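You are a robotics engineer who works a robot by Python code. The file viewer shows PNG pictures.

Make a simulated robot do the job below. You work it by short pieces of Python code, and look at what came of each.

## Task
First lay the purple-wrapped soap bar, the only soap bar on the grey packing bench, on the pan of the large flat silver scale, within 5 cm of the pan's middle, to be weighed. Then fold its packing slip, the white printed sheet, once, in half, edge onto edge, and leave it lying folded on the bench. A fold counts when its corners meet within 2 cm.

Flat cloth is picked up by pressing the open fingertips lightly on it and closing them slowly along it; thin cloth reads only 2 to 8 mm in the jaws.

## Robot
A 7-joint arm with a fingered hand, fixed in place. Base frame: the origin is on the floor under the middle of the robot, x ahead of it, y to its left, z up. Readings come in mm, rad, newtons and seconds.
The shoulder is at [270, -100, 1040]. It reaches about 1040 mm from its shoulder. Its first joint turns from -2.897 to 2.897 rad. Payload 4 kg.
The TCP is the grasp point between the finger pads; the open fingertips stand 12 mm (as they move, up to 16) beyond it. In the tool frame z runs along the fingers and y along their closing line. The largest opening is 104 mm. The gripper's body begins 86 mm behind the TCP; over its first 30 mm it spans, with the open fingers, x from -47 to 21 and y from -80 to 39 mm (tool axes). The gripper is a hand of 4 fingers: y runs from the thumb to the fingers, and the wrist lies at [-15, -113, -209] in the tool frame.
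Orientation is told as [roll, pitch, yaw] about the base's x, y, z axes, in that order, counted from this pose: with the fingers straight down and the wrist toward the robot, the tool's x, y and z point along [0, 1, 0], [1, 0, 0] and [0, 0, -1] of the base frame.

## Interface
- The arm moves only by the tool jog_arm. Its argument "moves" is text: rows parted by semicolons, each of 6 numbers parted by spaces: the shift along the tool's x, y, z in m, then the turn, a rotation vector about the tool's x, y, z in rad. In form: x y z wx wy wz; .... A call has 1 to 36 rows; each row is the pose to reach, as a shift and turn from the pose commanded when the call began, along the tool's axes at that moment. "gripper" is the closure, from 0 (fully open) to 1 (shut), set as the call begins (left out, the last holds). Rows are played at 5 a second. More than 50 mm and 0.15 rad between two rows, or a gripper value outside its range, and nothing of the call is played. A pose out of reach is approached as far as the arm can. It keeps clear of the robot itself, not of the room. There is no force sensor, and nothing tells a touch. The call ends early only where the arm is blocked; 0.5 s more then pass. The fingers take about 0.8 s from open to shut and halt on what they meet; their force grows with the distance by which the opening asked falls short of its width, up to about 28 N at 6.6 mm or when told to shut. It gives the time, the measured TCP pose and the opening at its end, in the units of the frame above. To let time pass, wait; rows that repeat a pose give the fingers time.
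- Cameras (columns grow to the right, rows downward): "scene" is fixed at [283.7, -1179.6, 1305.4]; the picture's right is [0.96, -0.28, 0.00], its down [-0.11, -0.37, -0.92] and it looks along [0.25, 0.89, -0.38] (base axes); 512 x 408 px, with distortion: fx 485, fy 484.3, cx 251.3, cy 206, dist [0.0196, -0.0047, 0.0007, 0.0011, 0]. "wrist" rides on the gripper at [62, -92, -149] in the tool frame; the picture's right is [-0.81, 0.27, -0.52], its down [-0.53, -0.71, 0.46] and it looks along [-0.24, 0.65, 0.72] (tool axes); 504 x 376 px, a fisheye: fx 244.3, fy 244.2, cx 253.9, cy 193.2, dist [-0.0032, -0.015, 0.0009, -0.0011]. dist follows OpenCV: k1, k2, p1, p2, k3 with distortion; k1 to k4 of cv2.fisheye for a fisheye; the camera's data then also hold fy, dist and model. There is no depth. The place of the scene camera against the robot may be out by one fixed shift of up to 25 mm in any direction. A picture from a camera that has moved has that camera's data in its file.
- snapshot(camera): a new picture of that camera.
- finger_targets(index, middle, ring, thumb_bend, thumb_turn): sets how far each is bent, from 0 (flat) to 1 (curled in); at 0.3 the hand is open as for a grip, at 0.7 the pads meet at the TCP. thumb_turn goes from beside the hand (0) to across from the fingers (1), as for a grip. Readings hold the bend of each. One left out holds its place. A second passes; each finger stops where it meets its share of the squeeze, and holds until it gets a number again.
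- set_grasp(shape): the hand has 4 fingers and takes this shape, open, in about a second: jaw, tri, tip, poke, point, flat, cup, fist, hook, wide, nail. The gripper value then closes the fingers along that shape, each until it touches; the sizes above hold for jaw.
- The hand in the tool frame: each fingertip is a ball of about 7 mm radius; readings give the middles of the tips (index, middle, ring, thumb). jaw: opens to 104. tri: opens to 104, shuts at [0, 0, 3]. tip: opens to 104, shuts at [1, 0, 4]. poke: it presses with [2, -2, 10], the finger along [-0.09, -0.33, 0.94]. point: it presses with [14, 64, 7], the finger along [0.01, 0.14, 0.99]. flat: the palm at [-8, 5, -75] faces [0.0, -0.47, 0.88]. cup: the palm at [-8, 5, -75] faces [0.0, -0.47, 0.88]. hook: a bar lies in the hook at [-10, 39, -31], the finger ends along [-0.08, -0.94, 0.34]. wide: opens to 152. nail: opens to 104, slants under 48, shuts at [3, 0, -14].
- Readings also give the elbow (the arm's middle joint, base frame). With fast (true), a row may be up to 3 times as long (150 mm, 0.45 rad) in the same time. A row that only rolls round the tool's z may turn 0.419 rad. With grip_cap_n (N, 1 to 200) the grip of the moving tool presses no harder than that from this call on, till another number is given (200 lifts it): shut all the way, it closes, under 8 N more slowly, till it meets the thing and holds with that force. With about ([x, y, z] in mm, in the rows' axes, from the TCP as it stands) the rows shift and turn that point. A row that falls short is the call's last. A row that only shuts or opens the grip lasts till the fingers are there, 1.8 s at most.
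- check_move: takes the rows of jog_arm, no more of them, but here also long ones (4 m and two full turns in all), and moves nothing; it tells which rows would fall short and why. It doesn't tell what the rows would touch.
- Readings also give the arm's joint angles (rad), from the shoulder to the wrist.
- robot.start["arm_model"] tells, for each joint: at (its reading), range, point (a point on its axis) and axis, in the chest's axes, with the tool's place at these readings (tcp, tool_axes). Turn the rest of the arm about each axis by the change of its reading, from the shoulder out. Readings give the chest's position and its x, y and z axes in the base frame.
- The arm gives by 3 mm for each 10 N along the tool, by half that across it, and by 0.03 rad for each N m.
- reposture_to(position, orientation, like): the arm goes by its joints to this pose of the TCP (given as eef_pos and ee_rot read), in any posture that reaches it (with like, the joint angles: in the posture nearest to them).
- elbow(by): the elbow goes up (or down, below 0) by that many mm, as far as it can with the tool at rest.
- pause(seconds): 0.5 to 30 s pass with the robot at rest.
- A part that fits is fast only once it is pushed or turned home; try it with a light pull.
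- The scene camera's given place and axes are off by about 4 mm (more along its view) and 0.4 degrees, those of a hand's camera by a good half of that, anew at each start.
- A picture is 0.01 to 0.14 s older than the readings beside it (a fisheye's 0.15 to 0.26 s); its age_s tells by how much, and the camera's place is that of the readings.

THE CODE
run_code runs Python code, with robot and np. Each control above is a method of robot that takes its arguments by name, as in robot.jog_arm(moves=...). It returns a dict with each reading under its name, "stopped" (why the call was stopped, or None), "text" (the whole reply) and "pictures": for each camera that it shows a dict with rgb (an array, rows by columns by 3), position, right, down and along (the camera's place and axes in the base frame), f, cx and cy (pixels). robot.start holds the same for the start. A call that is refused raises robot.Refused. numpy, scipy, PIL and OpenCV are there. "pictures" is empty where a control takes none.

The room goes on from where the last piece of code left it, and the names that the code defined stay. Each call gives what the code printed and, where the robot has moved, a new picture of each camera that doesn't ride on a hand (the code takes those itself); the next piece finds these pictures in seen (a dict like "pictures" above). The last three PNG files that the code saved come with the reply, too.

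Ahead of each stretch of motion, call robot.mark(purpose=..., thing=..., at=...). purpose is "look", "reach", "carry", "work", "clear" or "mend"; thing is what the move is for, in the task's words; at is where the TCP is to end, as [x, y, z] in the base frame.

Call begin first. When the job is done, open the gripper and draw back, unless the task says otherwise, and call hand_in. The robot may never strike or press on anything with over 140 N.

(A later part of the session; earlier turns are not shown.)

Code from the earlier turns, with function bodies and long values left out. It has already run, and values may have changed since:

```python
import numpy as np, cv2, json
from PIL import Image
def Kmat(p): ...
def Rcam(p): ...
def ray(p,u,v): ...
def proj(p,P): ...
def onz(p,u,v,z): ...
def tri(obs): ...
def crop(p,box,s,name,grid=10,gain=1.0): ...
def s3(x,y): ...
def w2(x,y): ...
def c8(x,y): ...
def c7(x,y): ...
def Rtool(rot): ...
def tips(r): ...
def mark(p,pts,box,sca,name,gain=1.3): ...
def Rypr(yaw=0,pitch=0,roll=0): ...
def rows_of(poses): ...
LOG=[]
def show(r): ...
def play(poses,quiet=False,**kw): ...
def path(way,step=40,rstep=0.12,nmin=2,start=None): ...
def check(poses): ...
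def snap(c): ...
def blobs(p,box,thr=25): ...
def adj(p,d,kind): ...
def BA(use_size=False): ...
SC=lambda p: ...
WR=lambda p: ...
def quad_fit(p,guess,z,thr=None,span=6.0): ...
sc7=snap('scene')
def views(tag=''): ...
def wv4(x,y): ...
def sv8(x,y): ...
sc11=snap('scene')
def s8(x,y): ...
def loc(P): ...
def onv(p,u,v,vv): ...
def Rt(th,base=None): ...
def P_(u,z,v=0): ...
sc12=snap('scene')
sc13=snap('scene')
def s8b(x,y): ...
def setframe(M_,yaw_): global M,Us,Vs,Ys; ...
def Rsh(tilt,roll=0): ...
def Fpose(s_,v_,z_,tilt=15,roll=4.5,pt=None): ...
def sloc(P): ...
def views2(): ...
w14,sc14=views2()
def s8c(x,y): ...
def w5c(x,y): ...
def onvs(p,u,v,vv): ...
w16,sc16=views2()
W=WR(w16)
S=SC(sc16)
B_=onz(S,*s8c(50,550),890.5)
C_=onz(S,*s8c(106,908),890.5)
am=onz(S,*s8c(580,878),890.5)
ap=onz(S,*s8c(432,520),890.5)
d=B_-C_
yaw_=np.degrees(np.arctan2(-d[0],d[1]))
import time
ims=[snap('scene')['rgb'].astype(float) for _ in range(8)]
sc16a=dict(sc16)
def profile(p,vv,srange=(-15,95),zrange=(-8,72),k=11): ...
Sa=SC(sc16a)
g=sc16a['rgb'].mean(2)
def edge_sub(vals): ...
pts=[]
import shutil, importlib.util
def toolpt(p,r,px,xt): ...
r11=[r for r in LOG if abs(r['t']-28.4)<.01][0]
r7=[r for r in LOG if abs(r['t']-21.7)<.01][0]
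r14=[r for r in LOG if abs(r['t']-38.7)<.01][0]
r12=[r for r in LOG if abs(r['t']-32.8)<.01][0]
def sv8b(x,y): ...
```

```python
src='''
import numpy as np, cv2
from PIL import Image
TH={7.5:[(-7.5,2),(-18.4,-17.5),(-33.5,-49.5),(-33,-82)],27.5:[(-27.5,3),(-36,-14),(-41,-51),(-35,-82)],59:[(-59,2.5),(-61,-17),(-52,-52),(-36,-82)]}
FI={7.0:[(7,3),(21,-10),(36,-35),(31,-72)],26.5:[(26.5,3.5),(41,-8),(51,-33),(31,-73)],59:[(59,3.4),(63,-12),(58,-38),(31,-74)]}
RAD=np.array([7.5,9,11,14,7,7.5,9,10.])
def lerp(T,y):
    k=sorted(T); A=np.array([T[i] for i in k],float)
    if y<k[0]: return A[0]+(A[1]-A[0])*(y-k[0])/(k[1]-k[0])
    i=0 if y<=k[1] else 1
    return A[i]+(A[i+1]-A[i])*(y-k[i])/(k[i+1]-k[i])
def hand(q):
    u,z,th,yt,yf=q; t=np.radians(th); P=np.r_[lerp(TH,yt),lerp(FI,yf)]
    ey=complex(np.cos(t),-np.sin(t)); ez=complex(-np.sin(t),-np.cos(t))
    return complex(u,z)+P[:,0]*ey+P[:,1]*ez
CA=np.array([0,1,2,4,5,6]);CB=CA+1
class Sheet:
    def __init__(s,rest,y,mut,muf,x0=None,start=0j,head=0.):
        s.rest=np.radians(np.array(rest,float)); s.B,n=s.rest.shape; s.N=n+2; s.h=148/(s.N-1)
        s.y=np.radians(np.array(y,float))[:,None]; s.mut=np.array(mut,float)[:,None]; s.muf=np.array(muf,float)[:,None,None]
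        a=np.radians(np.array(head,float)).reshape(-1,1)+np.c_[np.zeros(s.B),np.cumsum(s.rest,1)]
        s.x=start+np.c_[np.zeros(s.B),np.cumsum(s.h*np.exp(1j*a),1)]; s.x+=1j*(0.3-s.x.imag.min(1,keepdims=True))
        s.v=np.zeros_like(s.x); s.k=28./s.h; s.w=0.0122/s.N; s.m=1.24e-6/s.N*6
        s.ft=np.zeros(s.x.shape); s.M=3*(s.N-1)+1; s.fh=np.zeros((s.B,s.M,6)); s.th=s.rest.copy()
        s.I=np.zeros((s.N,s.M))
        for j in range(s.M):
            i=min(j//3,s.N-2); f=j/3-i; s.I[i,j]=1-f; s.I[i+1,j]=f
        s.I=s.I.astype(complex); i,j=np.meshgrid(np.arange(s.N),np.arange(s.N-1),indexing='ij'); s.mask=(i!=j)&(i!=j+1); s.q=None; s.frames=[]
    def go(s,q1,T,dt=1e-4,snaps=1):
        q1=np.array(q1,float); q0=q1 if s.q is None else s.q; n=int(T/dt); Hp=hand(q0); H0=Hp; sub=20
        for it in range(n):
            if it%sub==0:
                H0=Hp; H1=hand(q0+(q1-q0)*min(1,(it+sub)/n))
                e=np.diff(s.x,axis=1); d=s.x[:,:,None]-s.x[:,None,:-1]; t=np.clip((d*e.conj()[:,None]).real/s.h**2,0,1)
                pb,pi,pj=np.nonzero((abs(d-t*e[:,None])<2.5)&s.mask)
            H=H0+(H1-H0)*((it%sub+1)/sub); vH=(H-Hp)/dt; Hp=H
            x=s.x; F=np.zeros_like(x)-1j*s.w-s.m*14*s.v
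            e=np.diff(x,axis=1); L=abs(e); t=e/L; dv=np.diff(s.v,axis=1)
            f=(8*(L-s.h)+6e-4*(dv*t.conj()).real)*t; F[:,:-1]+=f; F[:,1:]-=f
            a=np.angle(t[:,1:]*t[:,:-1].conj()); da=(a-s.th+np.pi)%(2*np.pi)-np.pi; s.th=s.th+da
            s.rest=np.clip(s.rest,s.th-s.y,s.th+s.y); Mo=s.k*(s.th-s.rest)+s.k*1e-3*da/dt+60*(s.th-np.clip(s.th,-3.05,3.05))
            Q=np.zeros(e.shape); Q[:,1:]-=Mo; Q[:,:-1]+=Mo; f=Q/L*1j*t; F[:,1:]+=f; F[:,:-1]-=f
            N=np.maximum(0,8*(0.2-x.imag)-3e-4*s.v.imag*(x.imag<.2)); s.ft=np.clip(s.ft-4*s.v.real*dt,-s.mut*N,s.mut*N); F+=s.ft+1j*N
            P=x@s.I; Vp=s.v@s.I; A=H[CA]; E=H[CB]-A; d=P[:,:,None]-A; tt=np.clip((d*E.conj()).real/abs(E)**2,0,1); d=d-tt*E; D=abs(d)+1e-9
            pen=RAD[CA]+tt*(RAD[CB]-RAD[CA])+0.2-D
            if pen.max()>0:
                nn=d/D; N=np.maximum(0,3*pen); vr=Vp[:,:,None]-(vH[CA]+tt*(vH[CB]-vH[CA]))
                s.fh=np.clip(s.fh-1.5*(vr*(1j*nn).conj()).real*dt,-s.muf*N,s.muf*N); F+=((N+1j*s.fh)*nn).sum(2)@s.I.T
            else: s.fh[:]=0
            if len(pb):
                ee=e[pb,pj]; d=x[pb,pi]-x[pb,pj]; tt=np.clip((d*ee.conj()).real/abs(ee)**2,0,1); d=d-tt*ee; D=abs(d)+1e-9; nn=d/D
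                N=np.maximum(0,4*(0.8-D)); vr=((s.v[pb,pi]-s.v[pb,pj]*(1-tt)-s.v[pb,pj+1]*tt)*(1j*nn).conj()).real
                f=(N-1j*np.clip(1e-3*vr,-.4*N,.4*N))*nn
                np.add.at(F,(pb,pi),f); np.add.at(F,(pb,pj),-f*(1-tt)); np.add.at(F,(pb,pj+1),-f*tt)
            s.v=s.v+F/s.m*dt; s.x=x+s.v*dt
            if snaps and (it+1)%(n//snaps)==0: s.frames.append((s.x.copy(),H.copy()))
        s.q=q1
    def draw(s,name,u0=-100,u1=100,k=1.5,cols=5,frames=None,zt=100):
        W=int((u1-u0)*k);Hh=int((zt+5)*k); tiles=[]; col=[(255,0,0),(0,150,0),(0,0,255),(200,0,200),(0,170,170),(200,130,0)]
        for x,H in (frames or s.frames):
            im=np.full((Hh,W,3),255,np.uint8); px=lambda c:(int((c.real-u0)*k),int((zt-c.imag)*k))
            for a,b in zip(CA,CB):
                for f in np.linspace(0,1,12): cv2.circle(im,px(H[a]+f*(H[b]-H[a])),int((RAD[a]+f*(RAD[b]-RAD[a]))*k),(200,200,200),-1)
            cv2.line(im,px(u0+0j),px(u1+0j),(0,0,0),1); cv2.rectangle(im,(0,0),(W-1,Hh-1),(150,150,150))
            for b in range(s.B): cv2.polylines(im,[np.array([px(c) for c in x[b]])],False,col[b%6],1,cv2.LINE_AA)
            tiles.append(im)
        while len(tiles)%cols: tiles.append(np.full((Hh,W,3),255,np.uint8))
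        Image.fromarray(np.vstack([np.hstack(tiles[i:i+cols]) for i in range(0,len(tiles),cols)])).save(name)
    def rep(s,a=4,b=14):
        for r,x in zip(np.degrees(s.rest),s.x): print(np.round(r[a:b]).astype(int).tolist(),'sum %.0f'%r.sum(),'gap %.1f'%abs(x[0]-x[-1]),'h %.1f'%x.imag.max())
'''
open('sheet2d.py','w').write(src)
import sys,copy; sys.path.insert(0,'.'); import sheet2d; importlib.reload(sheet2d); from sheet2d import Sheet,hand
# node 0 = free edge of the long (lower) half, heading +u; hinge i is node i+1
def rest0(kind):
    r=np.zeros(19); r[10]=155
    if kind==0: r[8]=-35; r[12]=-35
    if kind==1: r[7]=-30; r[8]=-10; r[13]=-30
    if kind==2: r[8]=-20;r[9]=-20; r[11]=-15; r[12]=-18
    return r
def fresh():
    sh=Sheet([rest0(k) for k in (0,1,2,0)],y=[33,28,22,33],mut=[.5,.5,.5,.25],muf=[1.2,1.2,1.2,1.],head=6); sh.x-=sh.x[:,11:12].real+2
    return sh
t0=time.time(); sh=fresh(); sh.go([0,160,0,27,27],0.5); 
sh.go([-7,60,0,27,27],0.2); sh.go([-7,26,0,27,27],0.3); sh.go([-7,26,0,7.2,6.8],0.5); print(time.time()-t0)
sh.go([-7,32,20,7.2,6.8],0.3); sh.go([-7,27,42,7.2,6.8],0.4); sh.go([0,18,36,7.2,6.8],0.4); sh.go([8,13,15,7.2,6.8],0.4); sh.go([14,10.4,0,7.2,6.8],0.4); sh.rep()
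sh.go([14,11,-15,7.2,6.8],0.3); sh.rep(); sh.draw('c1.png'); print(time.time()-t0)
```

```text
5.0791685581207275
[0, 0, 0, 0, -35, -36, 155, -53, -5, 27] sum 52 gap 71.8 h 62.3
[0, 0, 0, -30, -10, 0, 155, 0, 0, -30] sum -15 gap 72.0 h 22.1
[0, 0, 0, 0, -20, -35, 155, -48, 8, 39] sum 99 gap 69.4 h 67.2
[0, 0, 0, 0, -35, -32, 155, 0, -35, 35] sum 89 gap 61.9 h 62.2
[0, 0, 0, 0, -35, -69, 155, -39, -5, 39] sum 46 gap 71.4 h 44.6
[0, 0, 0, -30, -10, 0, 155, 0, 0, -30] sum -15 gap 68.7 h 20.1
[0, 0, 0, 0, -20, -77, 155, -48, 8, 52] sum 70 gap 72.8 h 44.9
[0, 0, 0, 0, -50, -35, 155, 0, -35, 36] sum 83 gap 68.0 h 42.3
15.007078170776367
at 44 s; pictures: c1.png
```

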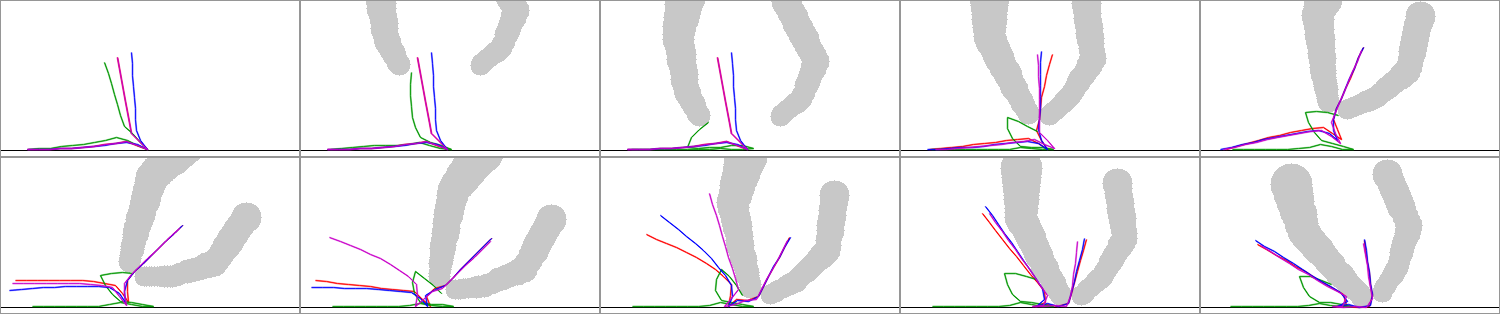

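```python
src2=src.replace("N=np.maximum(0,8*(0.2-x.imag)-3e-4*s.v.imag*(x.imag<.2)); s.ft=np.clip(s.ft-4*s.v.real*dt,-s.mut*N,s.mut*N); F+=s.ft+1j*N\n            P=x@s.I; Vp=s.v@s.I;",
"""P=x@s.I; Vp=s.v@s.I
            c=np.maximum(P.real,s.ue+2)+1j*np.minimum(P.imag,-2); d=P-c; D=abs(d)+1e-9; nn=d/D
            N=np.maximum(0,3*(2.2-D)-1e-4*(Vp*nn.conj()).real*(D<2.2)); s.ft=np.clip(s.ft-1.5*(Vp*(1j*nn).conj()).real*dt,-s.mut*N,s.mut*N); F+=((N+1j*s.ft)*nn)@s.I.T
           """).replace("s.ft=np.zeros(s.x.shape); s.M=3*(s.N-1)+1;","s.M=3*(s.N-1)+1; s.ft=np.zeros((s.B,s.M)); s.ue=-1e4;").replace("cv2.line(im,px(u0+0j),px(u1+0j),(0,0,0),1);","cv2.line(im,px(max(u0,s.ue)+0j),px(u1+0j),(0,0,0),1); cv2.line(im,px(max(u0,s.ue)+0j),px(max(u0,s.ue)-90j),(0,0,0),1);").replace("Hh=int((zt+5)*k)","Hh=int((zt+zb)*k)").replace("zt=100)","zt=100,zb=5)")
open('sheet2d.py','w').write(src2); importlib.reload(sheet2d); from sheet2d import Sheet,hand
def rest0(kind):
    r=np.zeros(19); r[10]=150; r[3:7]=2
    if kind==0: r[8]=-36; r[12]=-36
    if kind==1: r[7]=-40; r[8]=-12; r[9]=12; r[13]=-28
    if kind==2: r[8]=-14;r[9]=-26; r[11]=-26; r[12]=-12; r[10]=156
    return r
def fresh():
    sh=Sheet([rest0(k) for k in (0,1,2,0)],y=[33,30,24,33],mut=[.5,.5,.5,.25],muf=[1.2,1.2,1.2,.8],head=3); sh.x-=sh.x[:,11:12].real+2.5
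    return sh
def at_thumb(u,z,th,yt,yf):
    H=hand([0,0,th,yt,yf]); return [u-H[0].real,z-H[0].imag,th,yt,yf]
def at_fing(u,z,th,yt,yf):
    H=hand([0,0,th,yt,yf]); return [u-H[4].real,z-H[4].imag,th,yt,yf]
sh=fresh(); sh.go(at_thumb(-62,80,-6,8,8),0.3)
sh.go(at_thumb(-62,7.3,-6,8,8),0.6); sh.go(at_thumb(-62,7.3,-6,8,65),1.2,snaps=4); sh.go(at_thumb(-62,7.3,-0.7,8,65),0.4); sh.rep()
sh.go(at_thumb(-62,50,-0.7,8,65),0.5); sh.go(sh.q,0.6); sh.rep(); sh.draw('c1.png'); flat=copy.deepcopy(sh); flat.frames=[]
print(sh.x[:,[0,10,11,20]].round(1))
```

```text
Traceback (most recent call last):
  File "code37", line 7, in <module>
    open('sheet2d.py','w').write(src2); importlib.reload(sheet2d); from sheet2d import Sheet,hand
                                        ~~~~~~~~~~~~~~~~^^^^^^^^^
ImportError: module sheet2d not in sys.modules
at 44 s; pictures: none, as the robot has not moved
```

```python
exec(src2)
def rest0(kind):
    r=np.zeros(19); r[10]=150; r[3:7]=2
    if kind==0: r[8]=-36; r[12]=-36
    if kind==1: r[7]=-40; r[8]=-12; r[9]=12; r[13]=-28
    if kind==2: r[8]=-14;r[9]=-26; r[11]=-26; r[12]=-12; r[10]=156
    return r
def fresh():
    sh=Sheet([rest0(k) for k in (0,1,2,0)],y=[33,30,24,33],mut=[.5,.5,.5,.25],muf=[1.2,1.2,1.2,.8],head=3); sh.x-=sh.x[:,11:12].real+2.5
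    return sh
def at_thumb(u,z,th,yt,yf):
    H=hand([0,0,th,yt,yf]); return [u-H[0].real,z-H[0].imag,th,yt,yf]
def at_fing(u,z,th,yt,yf):
    H=hand([0,0,th,yt,yf]); return [u-H[4].real,z-H[4].imag,th,yt,yf]
sh=fresh(); sh.go(at_thumb(-62,80,-6,8,8),0.3)
sh.go(at_thumb(-62,7.3,-6,8,8),0.6); sh.go(at_thumb(-62,7.3,-6,8,65),1.2,snaps=4); sh.go(at_thumb(-62,7.3,-0.7,8,65),0.4); sh.rep()
sh.go(at_thumb(-62,50,-0.7,8,65),0.5); sh.go(sh.q,0.6); sh.rep(); sh.draw('c1.png'); flat=copy.deepcopy(sh); flat.frames=[]
print(sh.x[:,[0,10,11,20]].round(1))
```

```text
[2, 2, 2, 0, -36, 0, 78, 0, -30, 0] sum 20 gap 144.3 h 8.7
[2, 2, 2, -40, -12, 12, 47, 0, 144, -28] sum 3 gap 86.2 h 16.9
[2, 2, 2, 0, -14, -26, 83, -26, -10, 0] sum 15 gap 144.3 h 7.3
[2, 2, 2, 0, -36, 0, 92, 0, -33, 0] sum 31 gap 141.6 h 10.8
[2, 2, 2, 0, -36, 0, 78, 0, -30, 0] sum 20 gap 142.0 h 17.8
[2, 2, 2, -40, -12, 12, 47, 0, 144, -28] sum 3 gap 91.7 h 26.7
[2, 2, 2, 0, -14, -26, 83, -26, -10, 0] sum 15 gap 144.0 h 8.3
[2, 2, 2, 0, -36, 0, 92, 0, -33, 0] sum 31 gap 138.4 h 32.3
[[-81.8 +0.2j  -9.1 +4.j   -2.8 +0.2j  59.2+17.8j]
 [-89.  +0.2j -17.7 +2.9j -10.8 +0.2j  -1.2+26.7j]
 [-83.2 +0.2j  -9.5 +4.6j  -3.6 +0.2j  60.6 +8.3j]
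 [-82.5 +0.2j  -9.8 +3.8j  -3.4 +0.2j  52.1+32.3j]]
at 44 s; pictures: c1.png
```

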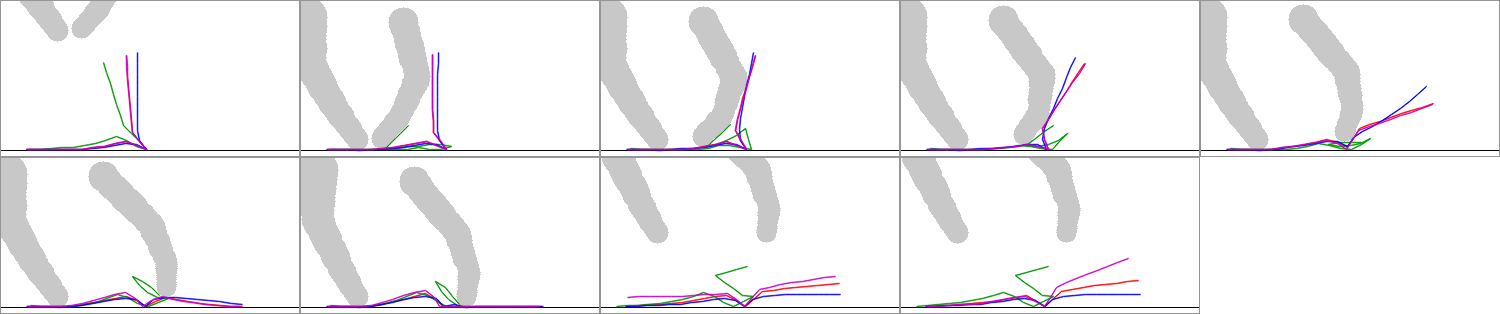

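```python
def flatrest(kind):
    r=rest0(kind); y=[33,30,24][kind]; return np.clip(r,-y,y)
def fresh_flat(mut=(.5,.5,.5,.25),muf=(1.2,1.2,1.2,.8)):
    R=[flatrest(k) for k in (0,1,2,0)]
    sh=Sheet(R,y=[33,30,24,33],mut=mut,muf=muf,head=[-r.sum()/2 for r in R]); sh.x-=sh.x[:,10:11].real; return sh
def q_(u,z,g,th=0): return [u,z,th,g,g]
out=[]
for L in (36,46,59):
    sh=fresh_flat(); sh.go(q_(0,60,L),0.3); sh.go(q_(0,10.0,L),0.4)
    g1=L*0.72; sh.go(q_(0,10.0,g1),0.8,snaps=2); sh.rep(3,16)
    sh.go(q_(0,10+L*.25,L*.55),0.4); sh.go(q_(0,10+L*.45,L*.36),0.4); sh.go(q_(0,10+L*.6,7.2),0.5); sh.go(sh.q,0.3); sh.rep(3,16); out+=sh.frames; print()
sh.draw('c1.png',cols=4,frames=out,u0=-85,u1=85,zt=70,k=2)
```

```text
[2, 2, 13, 2, 0, -74, 0, 33, 0, -33, 0, 0, 0] sum -55 gap 126.3 h 21.2
[2, 2, 27, 2, -30, -70, 12, 30, 0, 0, -28, 0, 0] sum -53 gap 125.8 h 19.1
[2, 2, 4, 2, 0, -14, -46, 24, -24, -12, 36, 0, 0] sum -26 gap 127.1 h 22.3
[2, 2, 16, 2, 0, -75, 0, 33, 0, -33, 0, 0, 0] sum -53 gap 125.8 h 21.3
[2, 2, 13, 2, 0, -93, -82, 33, 0, -33, 0, 0, 0] sum -156 gap 62.5 h 52.3
[2, 2, 27, 2, -30, -72, 12, 30, 0, 0, -28, 0, 0] sum -55 gap 138.1 h 17.5
[2, 2, 4, 2, 0, -14, -132, 24, -24, -12, 40, 0, 0] sum -109 gap 70.1 h 54.4
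[2, 2, 16, 2, 0, -128, 0, 33, 0, -33, 0, 0, 0] sum -106 gap 82.2 h 46.4

[2, 2, 2, 2, 0, -33, 0, 33, 0, -33, 0, 0, 0] sum -25 gap 121.0 h 28.9
[5, 2, 2, 2, -31, -35, 12, 30, 0, 0, -28, 0, 0] sum -41 gap 120.3 h 28.4
[2, 2, 2, 2, 0, -14, -24, 24, -24, -12, 0, 27, 0] sum -15 gap 120.4 h 28.3
[2, 2, 2, 2, 0, -33, 0, 33, 0, -33, 0, 0, 0] sum -25 gap 120.5 h 29.2
[2, 2, 2, 2, 0, -68, -79, 33, 0, -33, 0, 0, 0] sum -139 gap 28.6 h 67.3
[14, 2, 2, 2, -31, -60, -51, 30, 0, 0, -28, 0, 0] sum -121 gap 19.1 h 71.7
[2, 2, 2, 2, 0, -51, -83, 24, -24, -12, 0, 27, 0] sum -111 gap 30.0 h 67.0
[2, 2, 2, 2, 0, -63, -60, 33, 0, -33, 0, 0, 0] sum -114 gap 19.2 h 68.5

[2, 2, 2, 2, 0, -33, 0, 33, 0, -33, 0, 0, 0] sum -25 gap 113.3 h 36.8
[2, 2, 2, 2, -30, -12, 12, 30, 0, 0, -28, 0, 0] sum -20 gap 112.5 h 36.2
[2, 2, 2, 2, 0, -14, -24, 24, -24, -12, 0, 0, 0] sum -35 gap 112.9 h 36.9
[2, 2, 2, 2, 0, -33, 0, 33, 0, -33, 0, 0, 0] sum -25 gap 112.9 h 36.8
[2, 2, 2, 2, 0, -49, -33, 33, 0, -33, 0, 0, 0] sum -74 gap 3.6 h 84.6
[2, 2, 2, 2, -30, -15, -71, 30, 0, 0, -28, 0, 0] sum -107 gap 3.5 h 86.9
[2, 2, 2, 2, 0, -55, -45, 24, -24, -12, 0, 0, 0] sum -95 gap 6.8 h 85.7
[2, 2, 2, 2, 0, -45, -38, 33, 0, -33, 0, 0, 0] sum -75 gap 3.4 h 85.0
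at 44 s; pictures: c1.png
```

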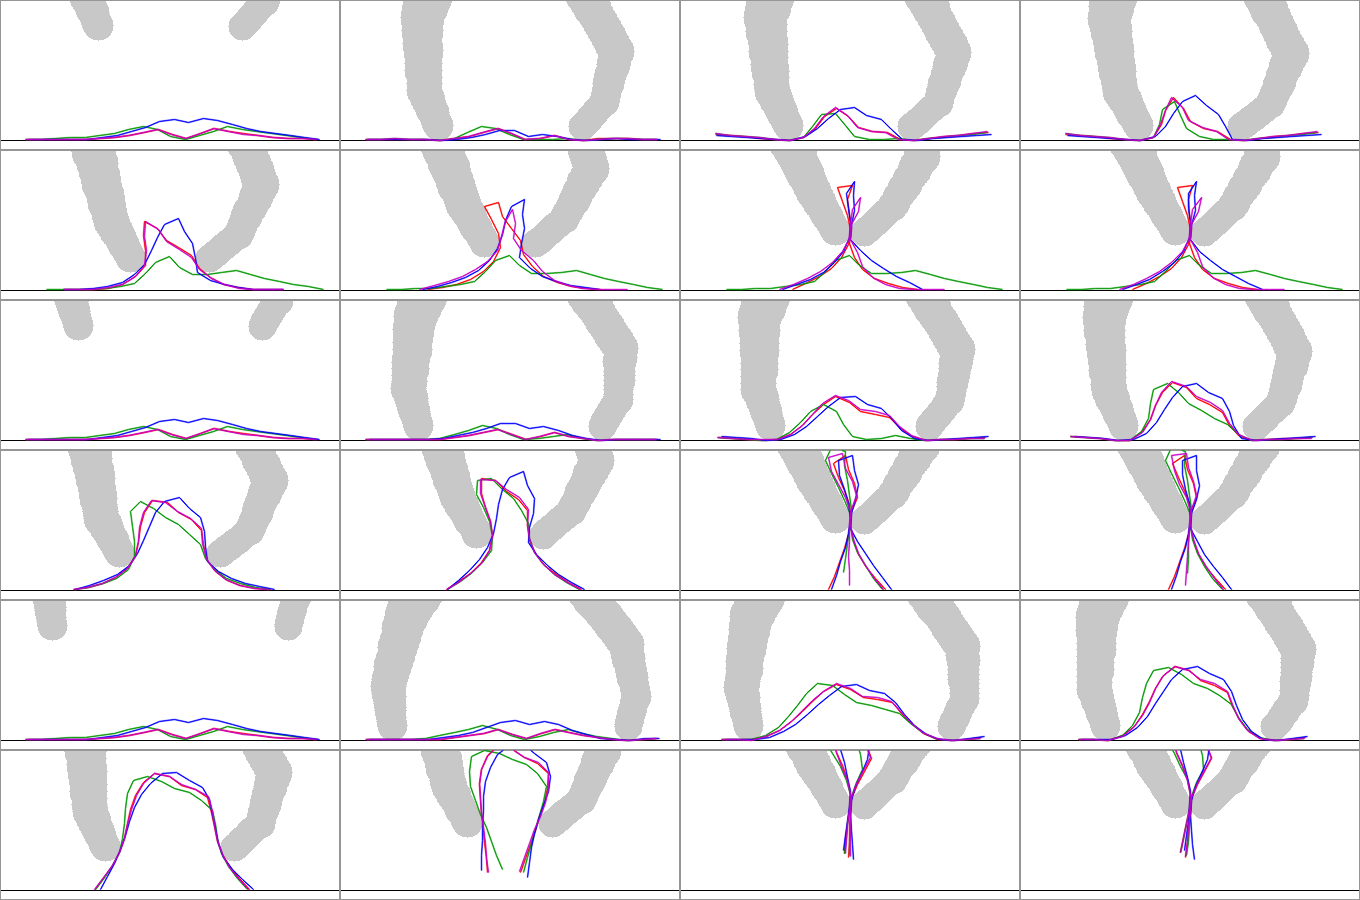

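```python
KIN=(0,1,2,0,1,2); YS=[33,30,24,33,30,24]
def fresh():
    sh=Sheet([rest0(k) for k in KIN],y=YS,mut=[.5,.5,.5,.25,.7,.35],muf=[1.2,1.2,1.2,.8,1.5,.9],head=3)
    sh.x-=sh.x[:,11:12].real+2.5; return sh
sh=fresh()
# come in from the open side, thumb lands 50 mm before the sheet's midline
sh.go(at_thumb(-100,70,-6,8,8),0.2); sh.go(at_thumb(-75,14,-6,8,8),0.4); sh.go(at_thumb(-58,9,-6,8,8),0.4); sh.go(at_thumb(-58,6.8,-6,8,8),0.2)
sh.go(at_thumb(-58,6.8,-3,24,24),0.6); sh.go(at_thumb(-58,6.8,-1.5,36,36),0.6); sh.go(at_thumb(-58,6.8,-0.3,40,40),0.3); sh.rep()
sh.go(at_thumb(-58,6.6,0,49,49),0.6); sh.rep(); print(sh.x[:,[0,10,11,20]].round(1)); sh.draw('c1.png',cols=4,u0=-120,u1=90,k=1.7,zt=80)
flat=copy.deepcopy(sh); flat.frames=[]
```

```text
[2, 2, 2, 0, -36, 0, 45, 0, -36, 0] sum -19 gap 148.8 h 3.8
[2, 2, 2, -40, -12, 12, 39, -16, 0, -28] sum -36 gap 149.6 h 2.3
[2, 2, 2, 0, -14, -26, 45, -26, -12, 0] sum -25 gap 148.8 h 3.8
[2, 2, 2, 0, -36, 0, 47, 0, -36, 0] sum -17 gap 148.5 h 4.0
[2, 2, 2, -37, -12, 12, 26, 78, -121, 35] sum -41 gap 143.8 h 5.3
[2, 2, 2, 0, -14, -26, 49, -26, -12, 0] sum -21 gap 148.5 h 2.8
[2, 2, 2, 0, -36, 0, 39, 0, -36, 0] sum -25 gap 154.3 h 3.5
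[2, 2, 2, -36, -12, 12, 35, -16, 0, -22] sum -31 gap 153.6 h 6.7
[2, 2, 2, 0, -14, -26, 33, -26, -12, 0] sum -37 gap 153.7 h 5.0
[2, 2, 2, 0, -36, 0, 40, 0, -36, 0] sum -24 gap 152.9 h 5.0
[2, 2, 2, -35, -12, 12, 26, 37, -43, 33] sum 3 gap 154.2 h 4.4
[2, 2, 2, 0, -14, -26, 35, -26, -12, 0] sum -35 gap 152.4 h 5.6
[[-81.2+2.5j  -3.7+0.6j   4.3+0.2j  73.1+3.5j]
 [-76. +1.8j   1.7+0.4j   9.6+0.2j  77.5+6.7j]
 [-81.8+3.4j  -4.6+0.8j   3.3+0.2j  71.9+5.j ]
 [-81. +2.3j  -4.1+0.7j   3.7+0.2j  71.8+5.j ]
 [-81.3+2.6j  -3.7+0.4j   4.2+0.2j  72.9+4.4j]
 [-81.7+3.4j  -5.1+1.j    2.7+0.2j  70.7+5.6j]]
at 44 s; pictures: c1.png
```

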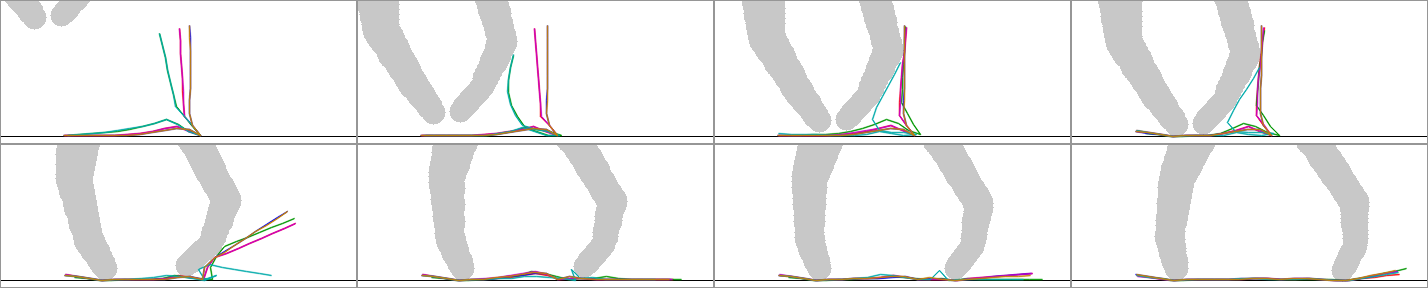

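```python
import os; print(os.cpu_count())
def fresh_flat():
    R=[]
    for k,y in zip(KIN,YS):
        r=np.clip(rest0(k),-y,y); r[10]=y+3; R.append(r)
    sh=Sheet(R,y=YS,mut=[.5,.5,.5,.25,.7,.35],muf=[1.2,1.2,1.2,.8,1.5,.9],head=[-r.sum()/2 for r in R]); sh.x-=sh.x[:,10:11].real; return sh
def pleat(L,off,prof):
    sh=fresh_flat(); sh.go(q_(off,35,L),0.1,snaps=0); sh.go(q_(off,10.0,L),0.3,snaps=0)
    for g,z in prof: sh.go(q_(off,z,g),0.4)
    sh.rep(3,17); print(); return sh
res={};out=[]
for L,off in ((44,2),(48,2),(52,2)):
    prof=[(L*.88,10),(L*.77,10),(L*.6,10+L*.22),(L*.42,10+L*.45),(L*.26,10+L*.58),(7.2,10+L*.65)]
    print(L,off); res[L,off]=pleat(L,off,prof); out+=res[L,off].frames
sh.draw('c1.png',cols=6,frames=out,u0=-80,u1=80,zt=95,k=1.55)
```

```text
2
44 2
[2, 2, 2, 2, 0, -33, -103, 36, 0, -33, 0, 0, 0, 0] sum -125 gap 35.0 h 66.1
[2, 20, 2, 2, -73, -12, 12, 33, 0, 0, -28, 0, 0, 0] sum -41 gap 139.7 h 13.3
[2, 2, 2, 2, 0, -14, -121, 27, -24, -12, 0, 19, 0, 0] sum -116 gap 36.6 h 68.2
[2, 2, 2, 2, 0, -33, -103, 36, 0, -33, 0, 0, 0, 0] sum -125 gap 32.2 h 67.0
[2, 20, 2, 2, -73, -12, 12, 33, 0, 0, -28, 0, 0, 0] sum -42 gap 139.6 h 13.5
[2, 2, 2, 2, 0, -14, -121, 27, -24, -12, 0, 18, 0, 0] sum -119 gap 36.4 h 68.1

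48 2
[2, 2, 2, 2, 0, -33, -88, 36, 0, -33, 0, 0, 0, 0] sum -110 gap 4.5 h 73.1
[14, 2, 2, 2, -38, -23, -92, 33, 0, 0, -28, 0, 0, 0] sum -128 gap 10.2 h 76.1
[2, 2, 2, 2, 0, -14, -120, 27, -24, -12, 0, 0, 15, 0] sum -121 gap 10.4 h 74.4
[2, 2, 2, 2, 0, -33, -84, 36, 0, -33, 0, 0, 0, 0] sum -106 gap 5.1 h 73.4
[14, 2, 2, 2, -39, -20, -93, 33, 0, 0, -28, 0, 0, 0] sum -127 gap 10.9 h 73.2
[2, 2, 2, 2, 0, -14, -118, 27, -24, -12, 0, 0, 14, 0] sum -118 gap 10.6 h 74.2

52 2
[2, 2, 2, 2, 0, -34, -76, 36, 0, -33, 0, 0, 0, 0] sum -98 gap 4.5 h 77.7
[5, 2, 2, 2, -30, -12, -94, 33, 0, 0, -28, 0, 0, 0] sum -120 gap 6.8 h 79.1
[2, 2, 2, 2, 0, -14, -104, 27, -24, -12, 0, 0, 3, 0] sum -115 gap 6.1 h 80.7
[2, 2, 2, 2, 0, -33, -74, 36, 0, -33, 0, 0, 0, 0] sum -96 gap 4.2 h 77.6
[5, 2, 2, 2, -30, -12, -95, 33, 0, 0, -28, 0, 0, 0] sum -121 gap 6.6 h 79.1
[2, 2, 2, 2, 0, -14, -105, 27, -24, -12, 0, 0, 0, 0] sum -120 gap 4.7 h 80.1
at 44 s; pictures: c1.png
```

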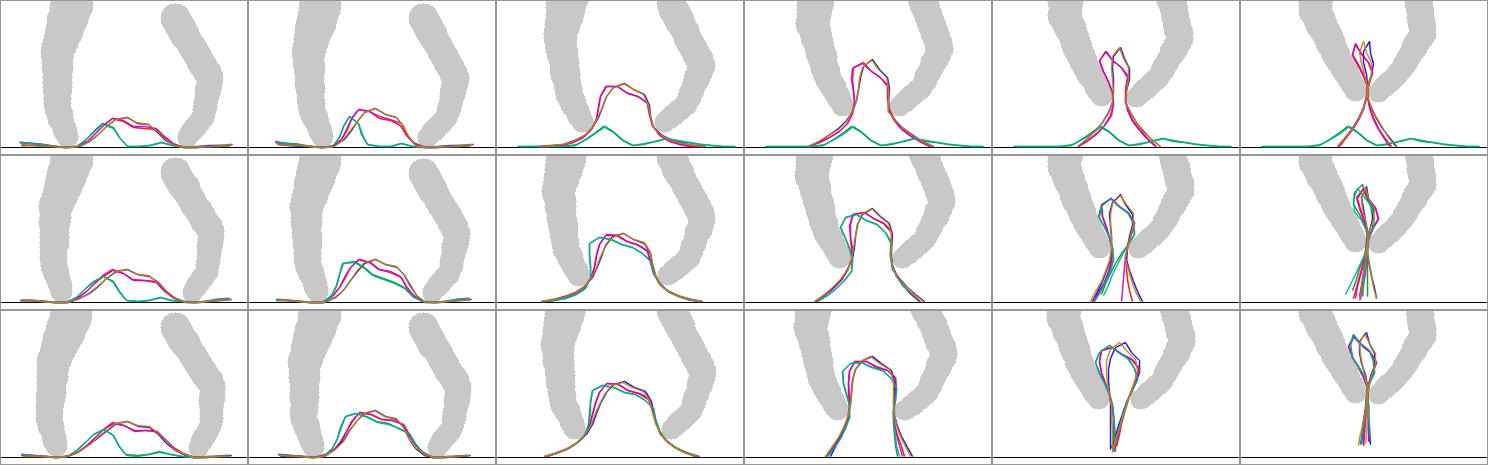

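```python
sh=copy.deepcopy(res[52,2]); sh.frames=[]
sh.go(q_(2,38,14),0.3); sh.go(q_(2,36,30),0.4); sh.go(q_(2,38,48),0.5); sh.go(sh.q,0.3); sh.rep(3,17); print(sh.x[:,[0,10,20]].round(1))
tent=copy.deepcopy(sh); tent.frames=[]
sh.go(q_(2,42,38),0.3); sh.go(q_(2,43,24),0.4); sh.go(q_(2,50,15),0.4); sh.go(q_(2,58,7.2),0.4); sh.rep(3,17)
sh.go(q_(2,66,7.2,25),0.4); sh.go(q_(10,48,7.2,45),0.5); sh.go(q_(35,26,7.2,55),0.6)
sh.go([35,26,55,28,7],0.4); sh.go([65,28,55,28,7],0.5); sh.go([80,60,45,28,7],0.4); sh.go(sh.q,0.5); sh.rep(3,17); print(sh.x[:,[0,10,20]].round(1))
sh.draw('c1.png',cols=5,u0=-80,u1=100,zt=95,k=1.65)
```

```text
[2, 2, 2, 2, 0, -34, -76, 36, 0, -33, 0, 0, 0, 0] sum -98 gap 109.9 h 47.8
[5, 2, 2, 2, -30, -12, -94, 33, 0, 0, -28, 0, 0, 0] sum -120 gap 78.1 h 60.7
[2, 2, 2, 2, 0, -14, -104, 27, -24, -12, 0, 0, 3, 0] sum -115 gap 75.0 h 63.1
[2, 2, 2, 2, 0, -33, -74, 36, 0, -33, 0, 0, 0, 0] sum -96 gap 118.0 h 42.8
[5, 2, 2, 2, -30, -12, -95, 33, 0, 0, -28, 0, 0, 0] sum -121 gap 67.4 h 63.5
[2, 2, 2, 2, 0, -14, -105, 27, -24, -12, 0, 0, 0, 0] sum -120 gap 79.9 h 61.6
[[-56.1 +0.2j  -0.7+47.8j  53.7 +0.2j]
 [-29.9 +0.2j   9.4+60.7j  48.2 +0.2j]
 [-40.2 +0.2j  -1.6+63.1j  34.8 +0.2j]
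 [-59.4 +0.2j   0. +42.8j  58.6 +0.2j]
 [-13.9 +0.2j  19.9+63.5j  53.5 +0.2j]
 [-41.3 +0.2j  -0.5+61.6j  38.6 +0.2j]]
[2, 2, 2, 2, 0, -34, -129, 36, 0, -33, 0, 0, 0, 0] sum -152 gap 47.5 h 63.9
[5, 2, 2, 2, -30, -12, -124, 33, 0, 0, -28, 0, 0, 0] sum -150 gap 6.7 h 85.8
[2, 2, 2, 2, 0, -14, -132, 27, -24, -12, 0, 0, 3, 0] sum -143 gap 6.2 h 80.6
[2, 2, 2, 2, 0, -33, -74, 36, 0, -33, 0, 0, 0, 0] sum -96 gap 118.0 h 42.8
[5, 2, 2, 2, -30, -12, -123, 33, 0, 0, -28, 0, 0, 0] sum -150 gap 5.1 h 87.4
[2, 2, 2, 2, 0, -14, -135, 27, -24, -12, 0, 0, 0, 0] sum -150 gap 5.1 h 79.5
[2, 2, 2, 2, 4, -142, -50, 36, 0, -33, 0, 0, 0, 46] sum -132 gap 14.9 h 12.0
[5, 2, 2, 2, -60, -12, -124, 33, 0, 0, -26, 0, 0, 0] sum -178 gap 5.8 h 20.9
[2, 2, 2, 2, -44, -54, -137, 27, -24, -12, 0, 0, 3, 0] sum -232 gap 4.4 h 57.3
[2, 2, 2, 2, 0, -33, -74, 36, 0, -33, 0, 0, 0, 0] sum -96 gap 124.8 h 37.6
[5, 2, 2, 2, -49, -12, -138, 33, 0, 0, -26, 0, 0, 0] sum -181 gap 2.0 h 56.4
[2, 2, 2, 2, -21, -79, -119, 27, -24, -12, 0, 0, 0, 0] sum -219 gap 5.4 h 10.0
[[-11.8+12.j   48.2 +1.5j -21.  +0.2j]
 [ -3.4 +2.2j  62.6+10.2j  -8.8 +0.2j]
 [ 30.9 +4.j   76.3+55.9j  28.7 +0.2j]
 [-55.7 +0.2j   6.9+37.6j  69.  +0.2j]
 [ 33.3 +2.j   76.5+56.4j  32.4 +0.2j]
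 [ -3.6 +1.1j  64.4 +3.j   -8.9 +0.2j]]
at 44 s; pictures: c1.png
```

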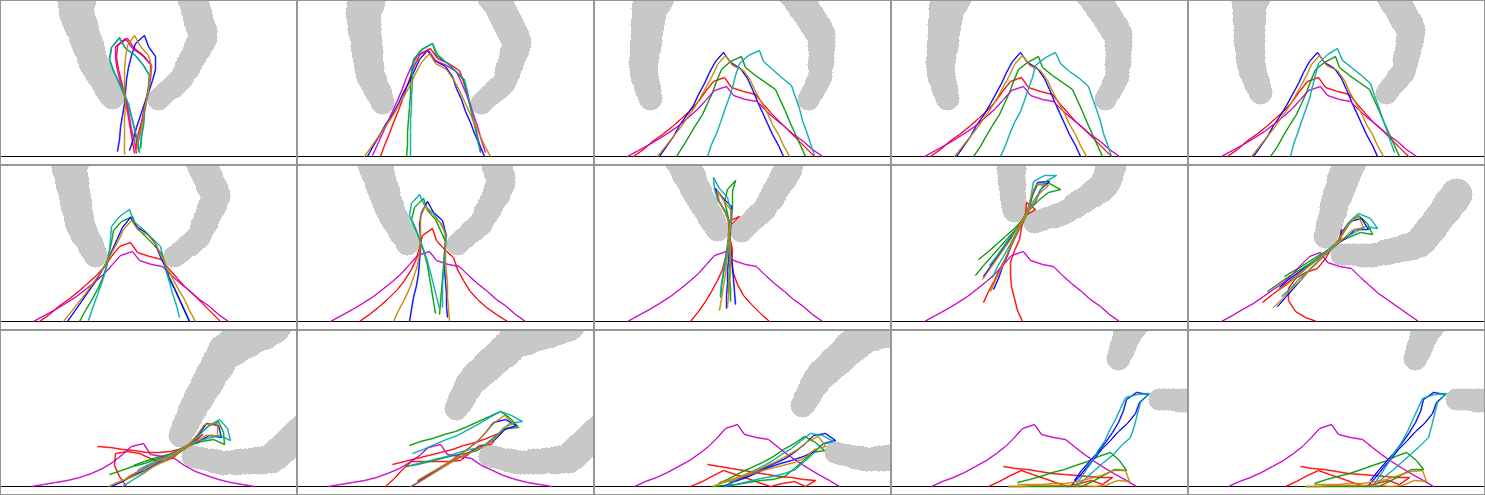

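```python
print('tips now',[sloc(t).tolist() for t in tips(LOG[-1])], sloc(LOG[-1]['eef_pos']))
OFF=np.array([0.3,-0.7,-2.6]); RL=1.5
def Tcp(s_,v_,z_,tilt,roll=RL): return Fpose(s_,v_,z_,tilt,roll,np.zeros(3))
def thumbpt(c): 
    wd=104*(1-c); return np.array([0,-(wd/2+7.7),np.interp(wd,[0,28,40,104],[1.9,2.7,3.1,2.6])])
def Tpose(s_,z_,tilt,c,v_=0.5): return Fpose(s_,v_,z_,tilt,RL,thumbpt(c))
pA=path([Tcp(12,0,78,14,4),Tcp(12,0,104,10,3)],step=22)
pB=path([Tcp(45,0,104,2),Tcp(72,0,78,-6),Tcp(70,0,34,-7),Tpose(64,14,-7,.96),Tpose(58.5,9.5,-7,.96)],step=26,start=pA[-1])+[Tpose(58.5,7.6,-7,.96),Tpose(58.5,6.1,-7,.96)]
print(len(pA),len(pB)); check(pA+pB)
robot.mark(purpose='mend',thing='packing slip',at=[float(x) for x in pB[-1][0]])
r=play(pA)
wv=snap('wrist'); sv=snap('scene')
Image.fromarray(profile(SC(sv),-52.5,(-40,100),(-8,110),8)).save('c1.png')
crop(wv,(120,130,340,340),5,'w2.png',grid=20,gain=1.2)
```

```text
tips now [[-8.9, 9.5, 46.8], [-35.2, -5.0, 42.4], [-7.9, -26.2, 52.1], [83.5, -13.5, 80.0]] [22.4 -3.1 62.2]
3 9
every row is in reach
fingertips at the last pose, as now bent (base frame): [[506.0, -628.0, 896.0], [526.0, -649.0, 901.0], [491.0, -660.0, 901.0], [406.0, -616.0, 891.0]]
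{'t': 46.2, 'eef_pos': [505.2, -635.7, 992.5], 'ee_rot': [0.054, 0.173, -0.177], 'width': 89.1, 'bend': [0.46, 0.29, 0.55, 0.23, 0.97], 'stopped': None}
 tips [[541.1, -634.8, 979.8], [560.3, -657.4, 978.1], [527.3, -666.2, 986.2], [439.4, -625.4, 1005.9]] 
 q [1.337, 0.483, 0.056, 1.682, 0.553, 0.876, -1.429] cmd [ 506.5 -635.9  991.4]
at 46 s; pictures: scene, c1.png, w2.png
```

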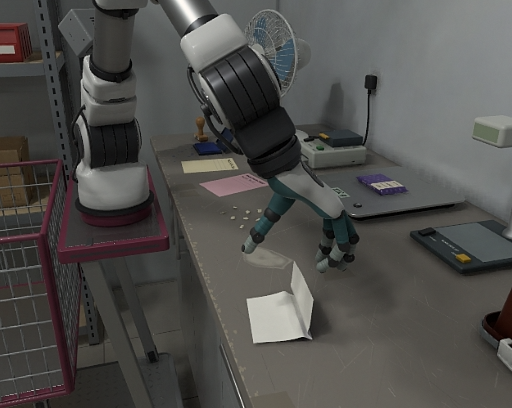

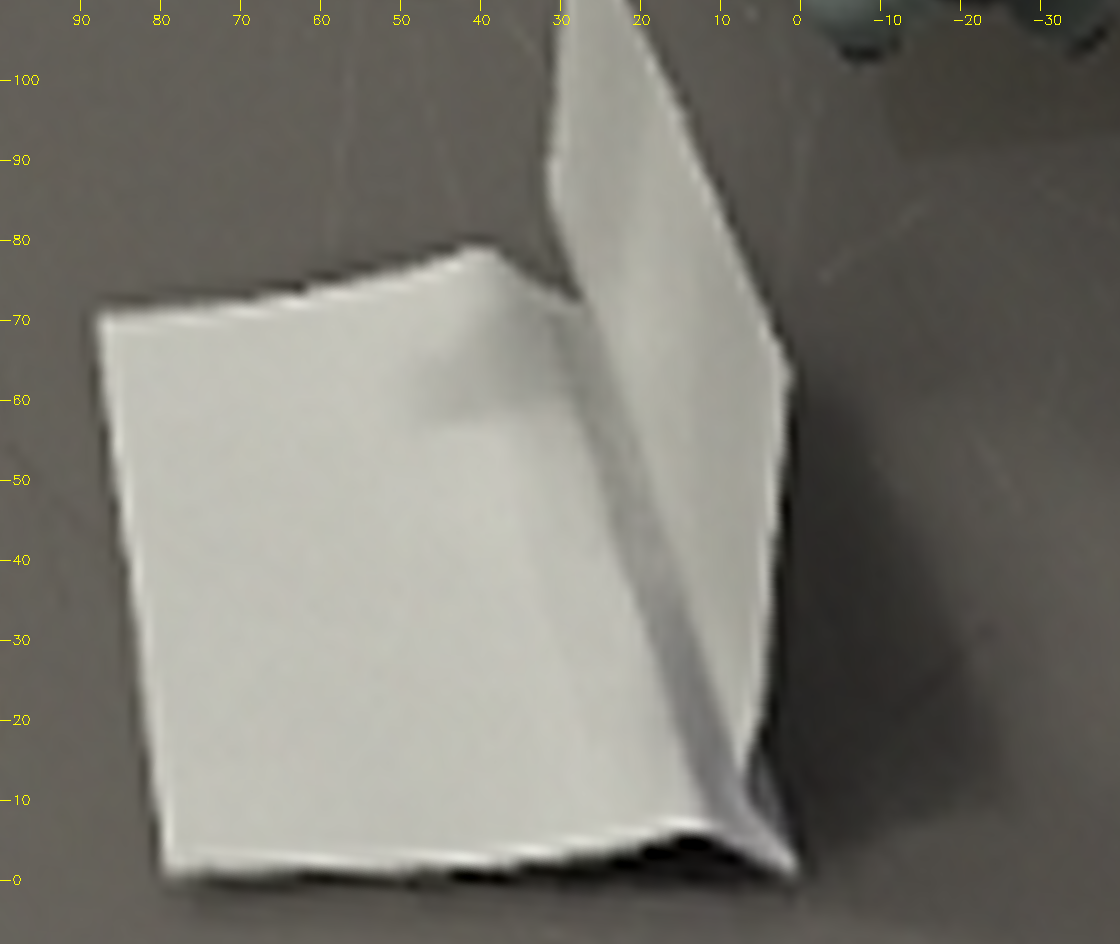

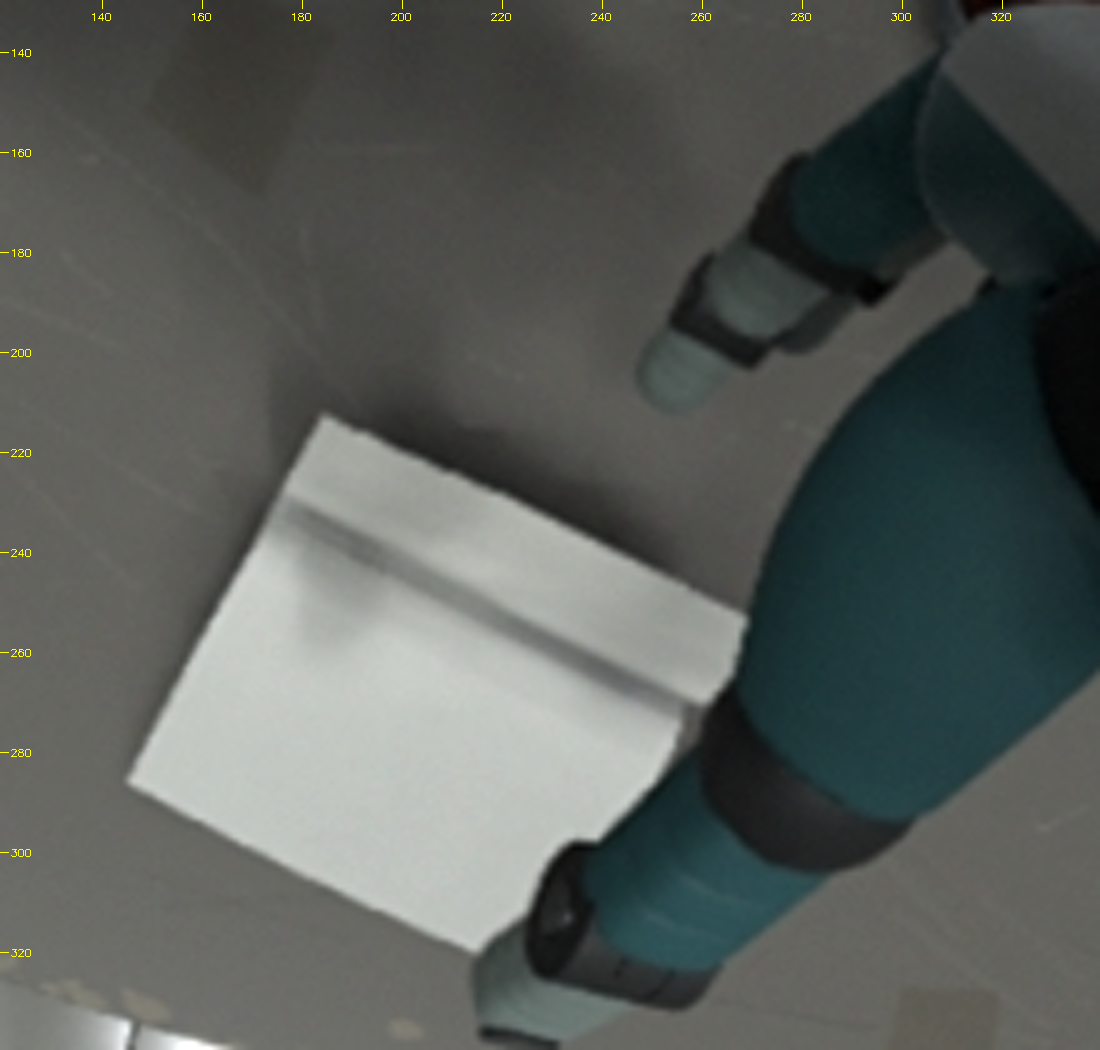

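```python
pB=path([Tcp(45,0,104,3),Tcp(74,0,84,-5),Tcp(71,0,36,-7),Tpose(65,14.5,-7,.96),Tpose(58.5,9.5,-7,.96)],step=23)+[Tpose(58.5,7.6,-7,.96),Tpose(58.5,6.1,-7,.96)]
print([sloc(p).tolist() for p,R in pB])
robot.mark(purpose='mend',thing='packing slip',at=[float(x) for x in pB[-1][0]])
r=play(pB,gripper=0.96,grip_cap_n=12)
print([sloc(t).tolist() for t in tips(r)], r['fingertips'])
def views3(sr=(-80,95),zr=(-8,110),k=7,box=(120,130,340,340)):
    wv=snap('wrist'); sv=snap('scene')
    Image.fromarray(profile(SC(sv),-52.5,sr,zr,k)).save('c1.png')
    crop(wv,box,4,'w2.png',grid=20,gain=1.15)
    return wv,sv
w17,sc17=views3()
```

```text
[[21.3, -0.6, 101.4], [41.0, -0.6, 101.4], [64.2, -0.6, 93.7], [73.5, -0.6, 76.4], [72.5, -0.6, 52.9], [69.7, -0.6, 30.5], [55.7, -0.2, 15.6], [48.6, -0.2, 10.1], [48.6, -0.2, 8.2], [48.6, -0.2, 6.7]]
{'t': 48.7, 'eef_pos': [469.2, -628.0, 900.8], 'ee_rot': [0.022, -0.124, -0.186], 'width': 4.3, 'bend': [0.68, 0.68, 0.68, 0.73, 1.0], 'stopped': None}
 tips [[479.6, -623.6, 897.8], [476.7, -640.7, 897.7], [474.0, -656.9, 901.6], [464.6, -626.5, 897.9]] 
 q [1.653, 0.593, 0.25, 1.922, 1.052, 0.705, -2.121] cmd [ 470.2 -628.8  896.7]
[[40.2, 6.6, 7.8], [40.0, -10.8, 7.7], [39.8, -27.2, 11.6], [54.5, 1.1, 7.9]] [[6.2, 9.0, 4.3], [-11.2, 9.3, 4.0], [-27.5, 10.1, -0.2], [0.6, -5.1, 2.3]]
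at 49 s; pictures: scene, c1.png, w2.png
```

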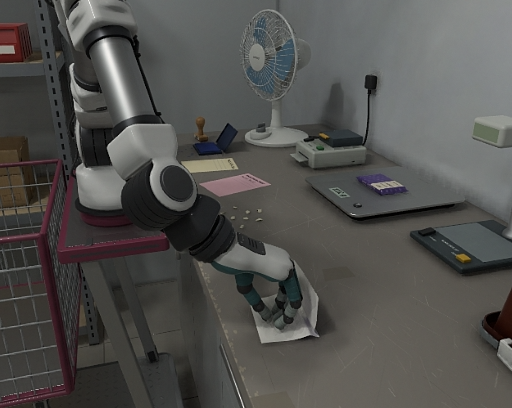

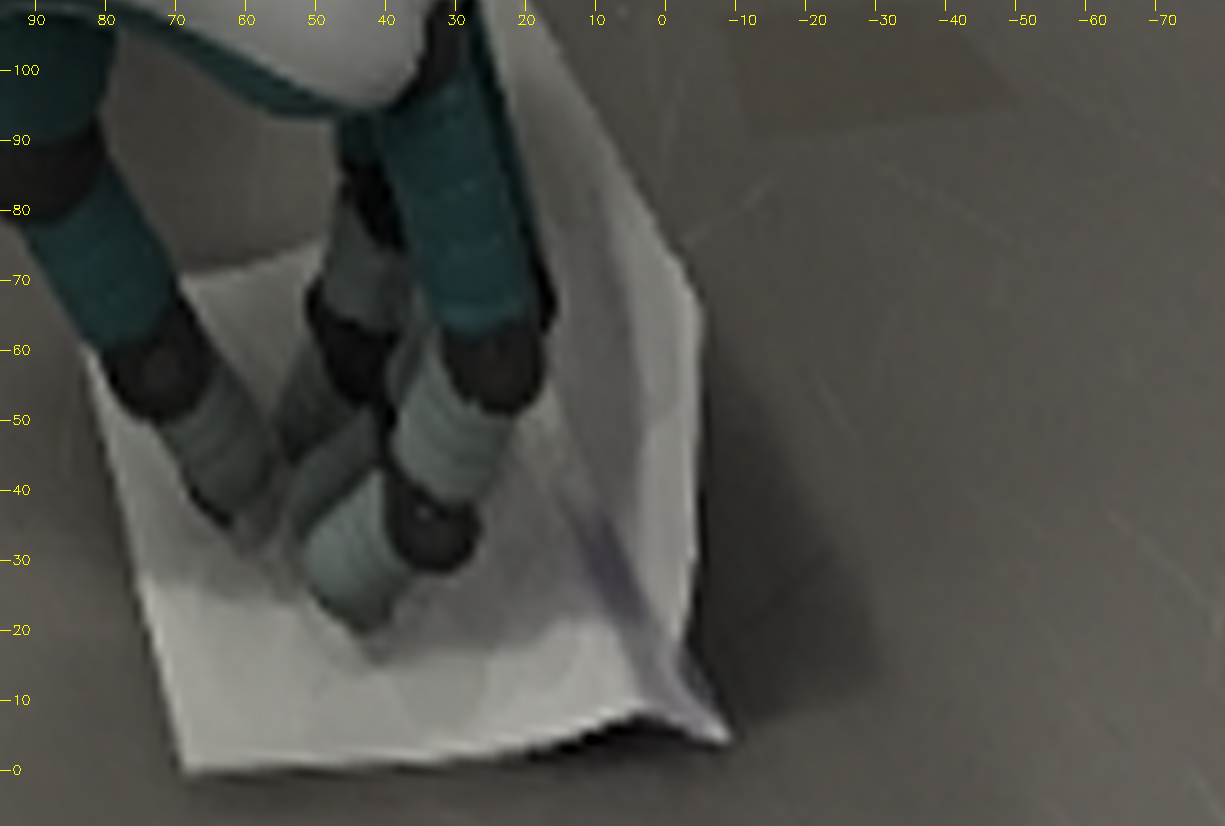

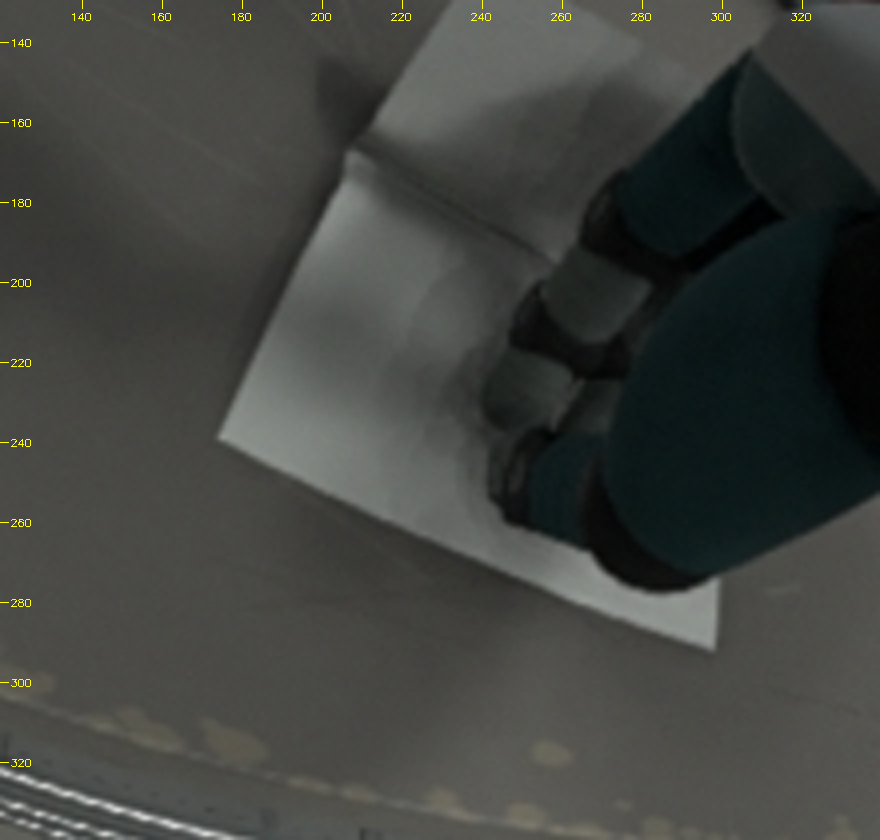

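```python
def w4d(x,y): return (120+(x+.5)/4-.5,130+(y+.5)/4-.5)
W=WR(w17);S=SC(sc17)
Bw=onz(W,*w4d(216,437),890.5);Cw=onz(W,*w4d(716,651),890.5); print(sloc(Bw),sloc(Cw),np.linalg.norm(Bw-Cw))
def unprof(x,y,sr=(-80,95),zr=(-8,110),k=7,vv=-52.5): return M-(sr[1]-x/k)*Us+vv*Vs+np.array([0,0,zr[1]-y/k])
print(sloc(onz(S,*proj(S,unprof(183,773))[0],890.5)))
crop(sc17,(235,245,335,350),10,'c1.png',gain=1.4)
```

```text
[76.5 50.6  0.5] [ 68.4 -56.7   0.5] 107.59912736350206
[ 69.  -53.7   0.5]
at 49 s; pictures: c1.png
```

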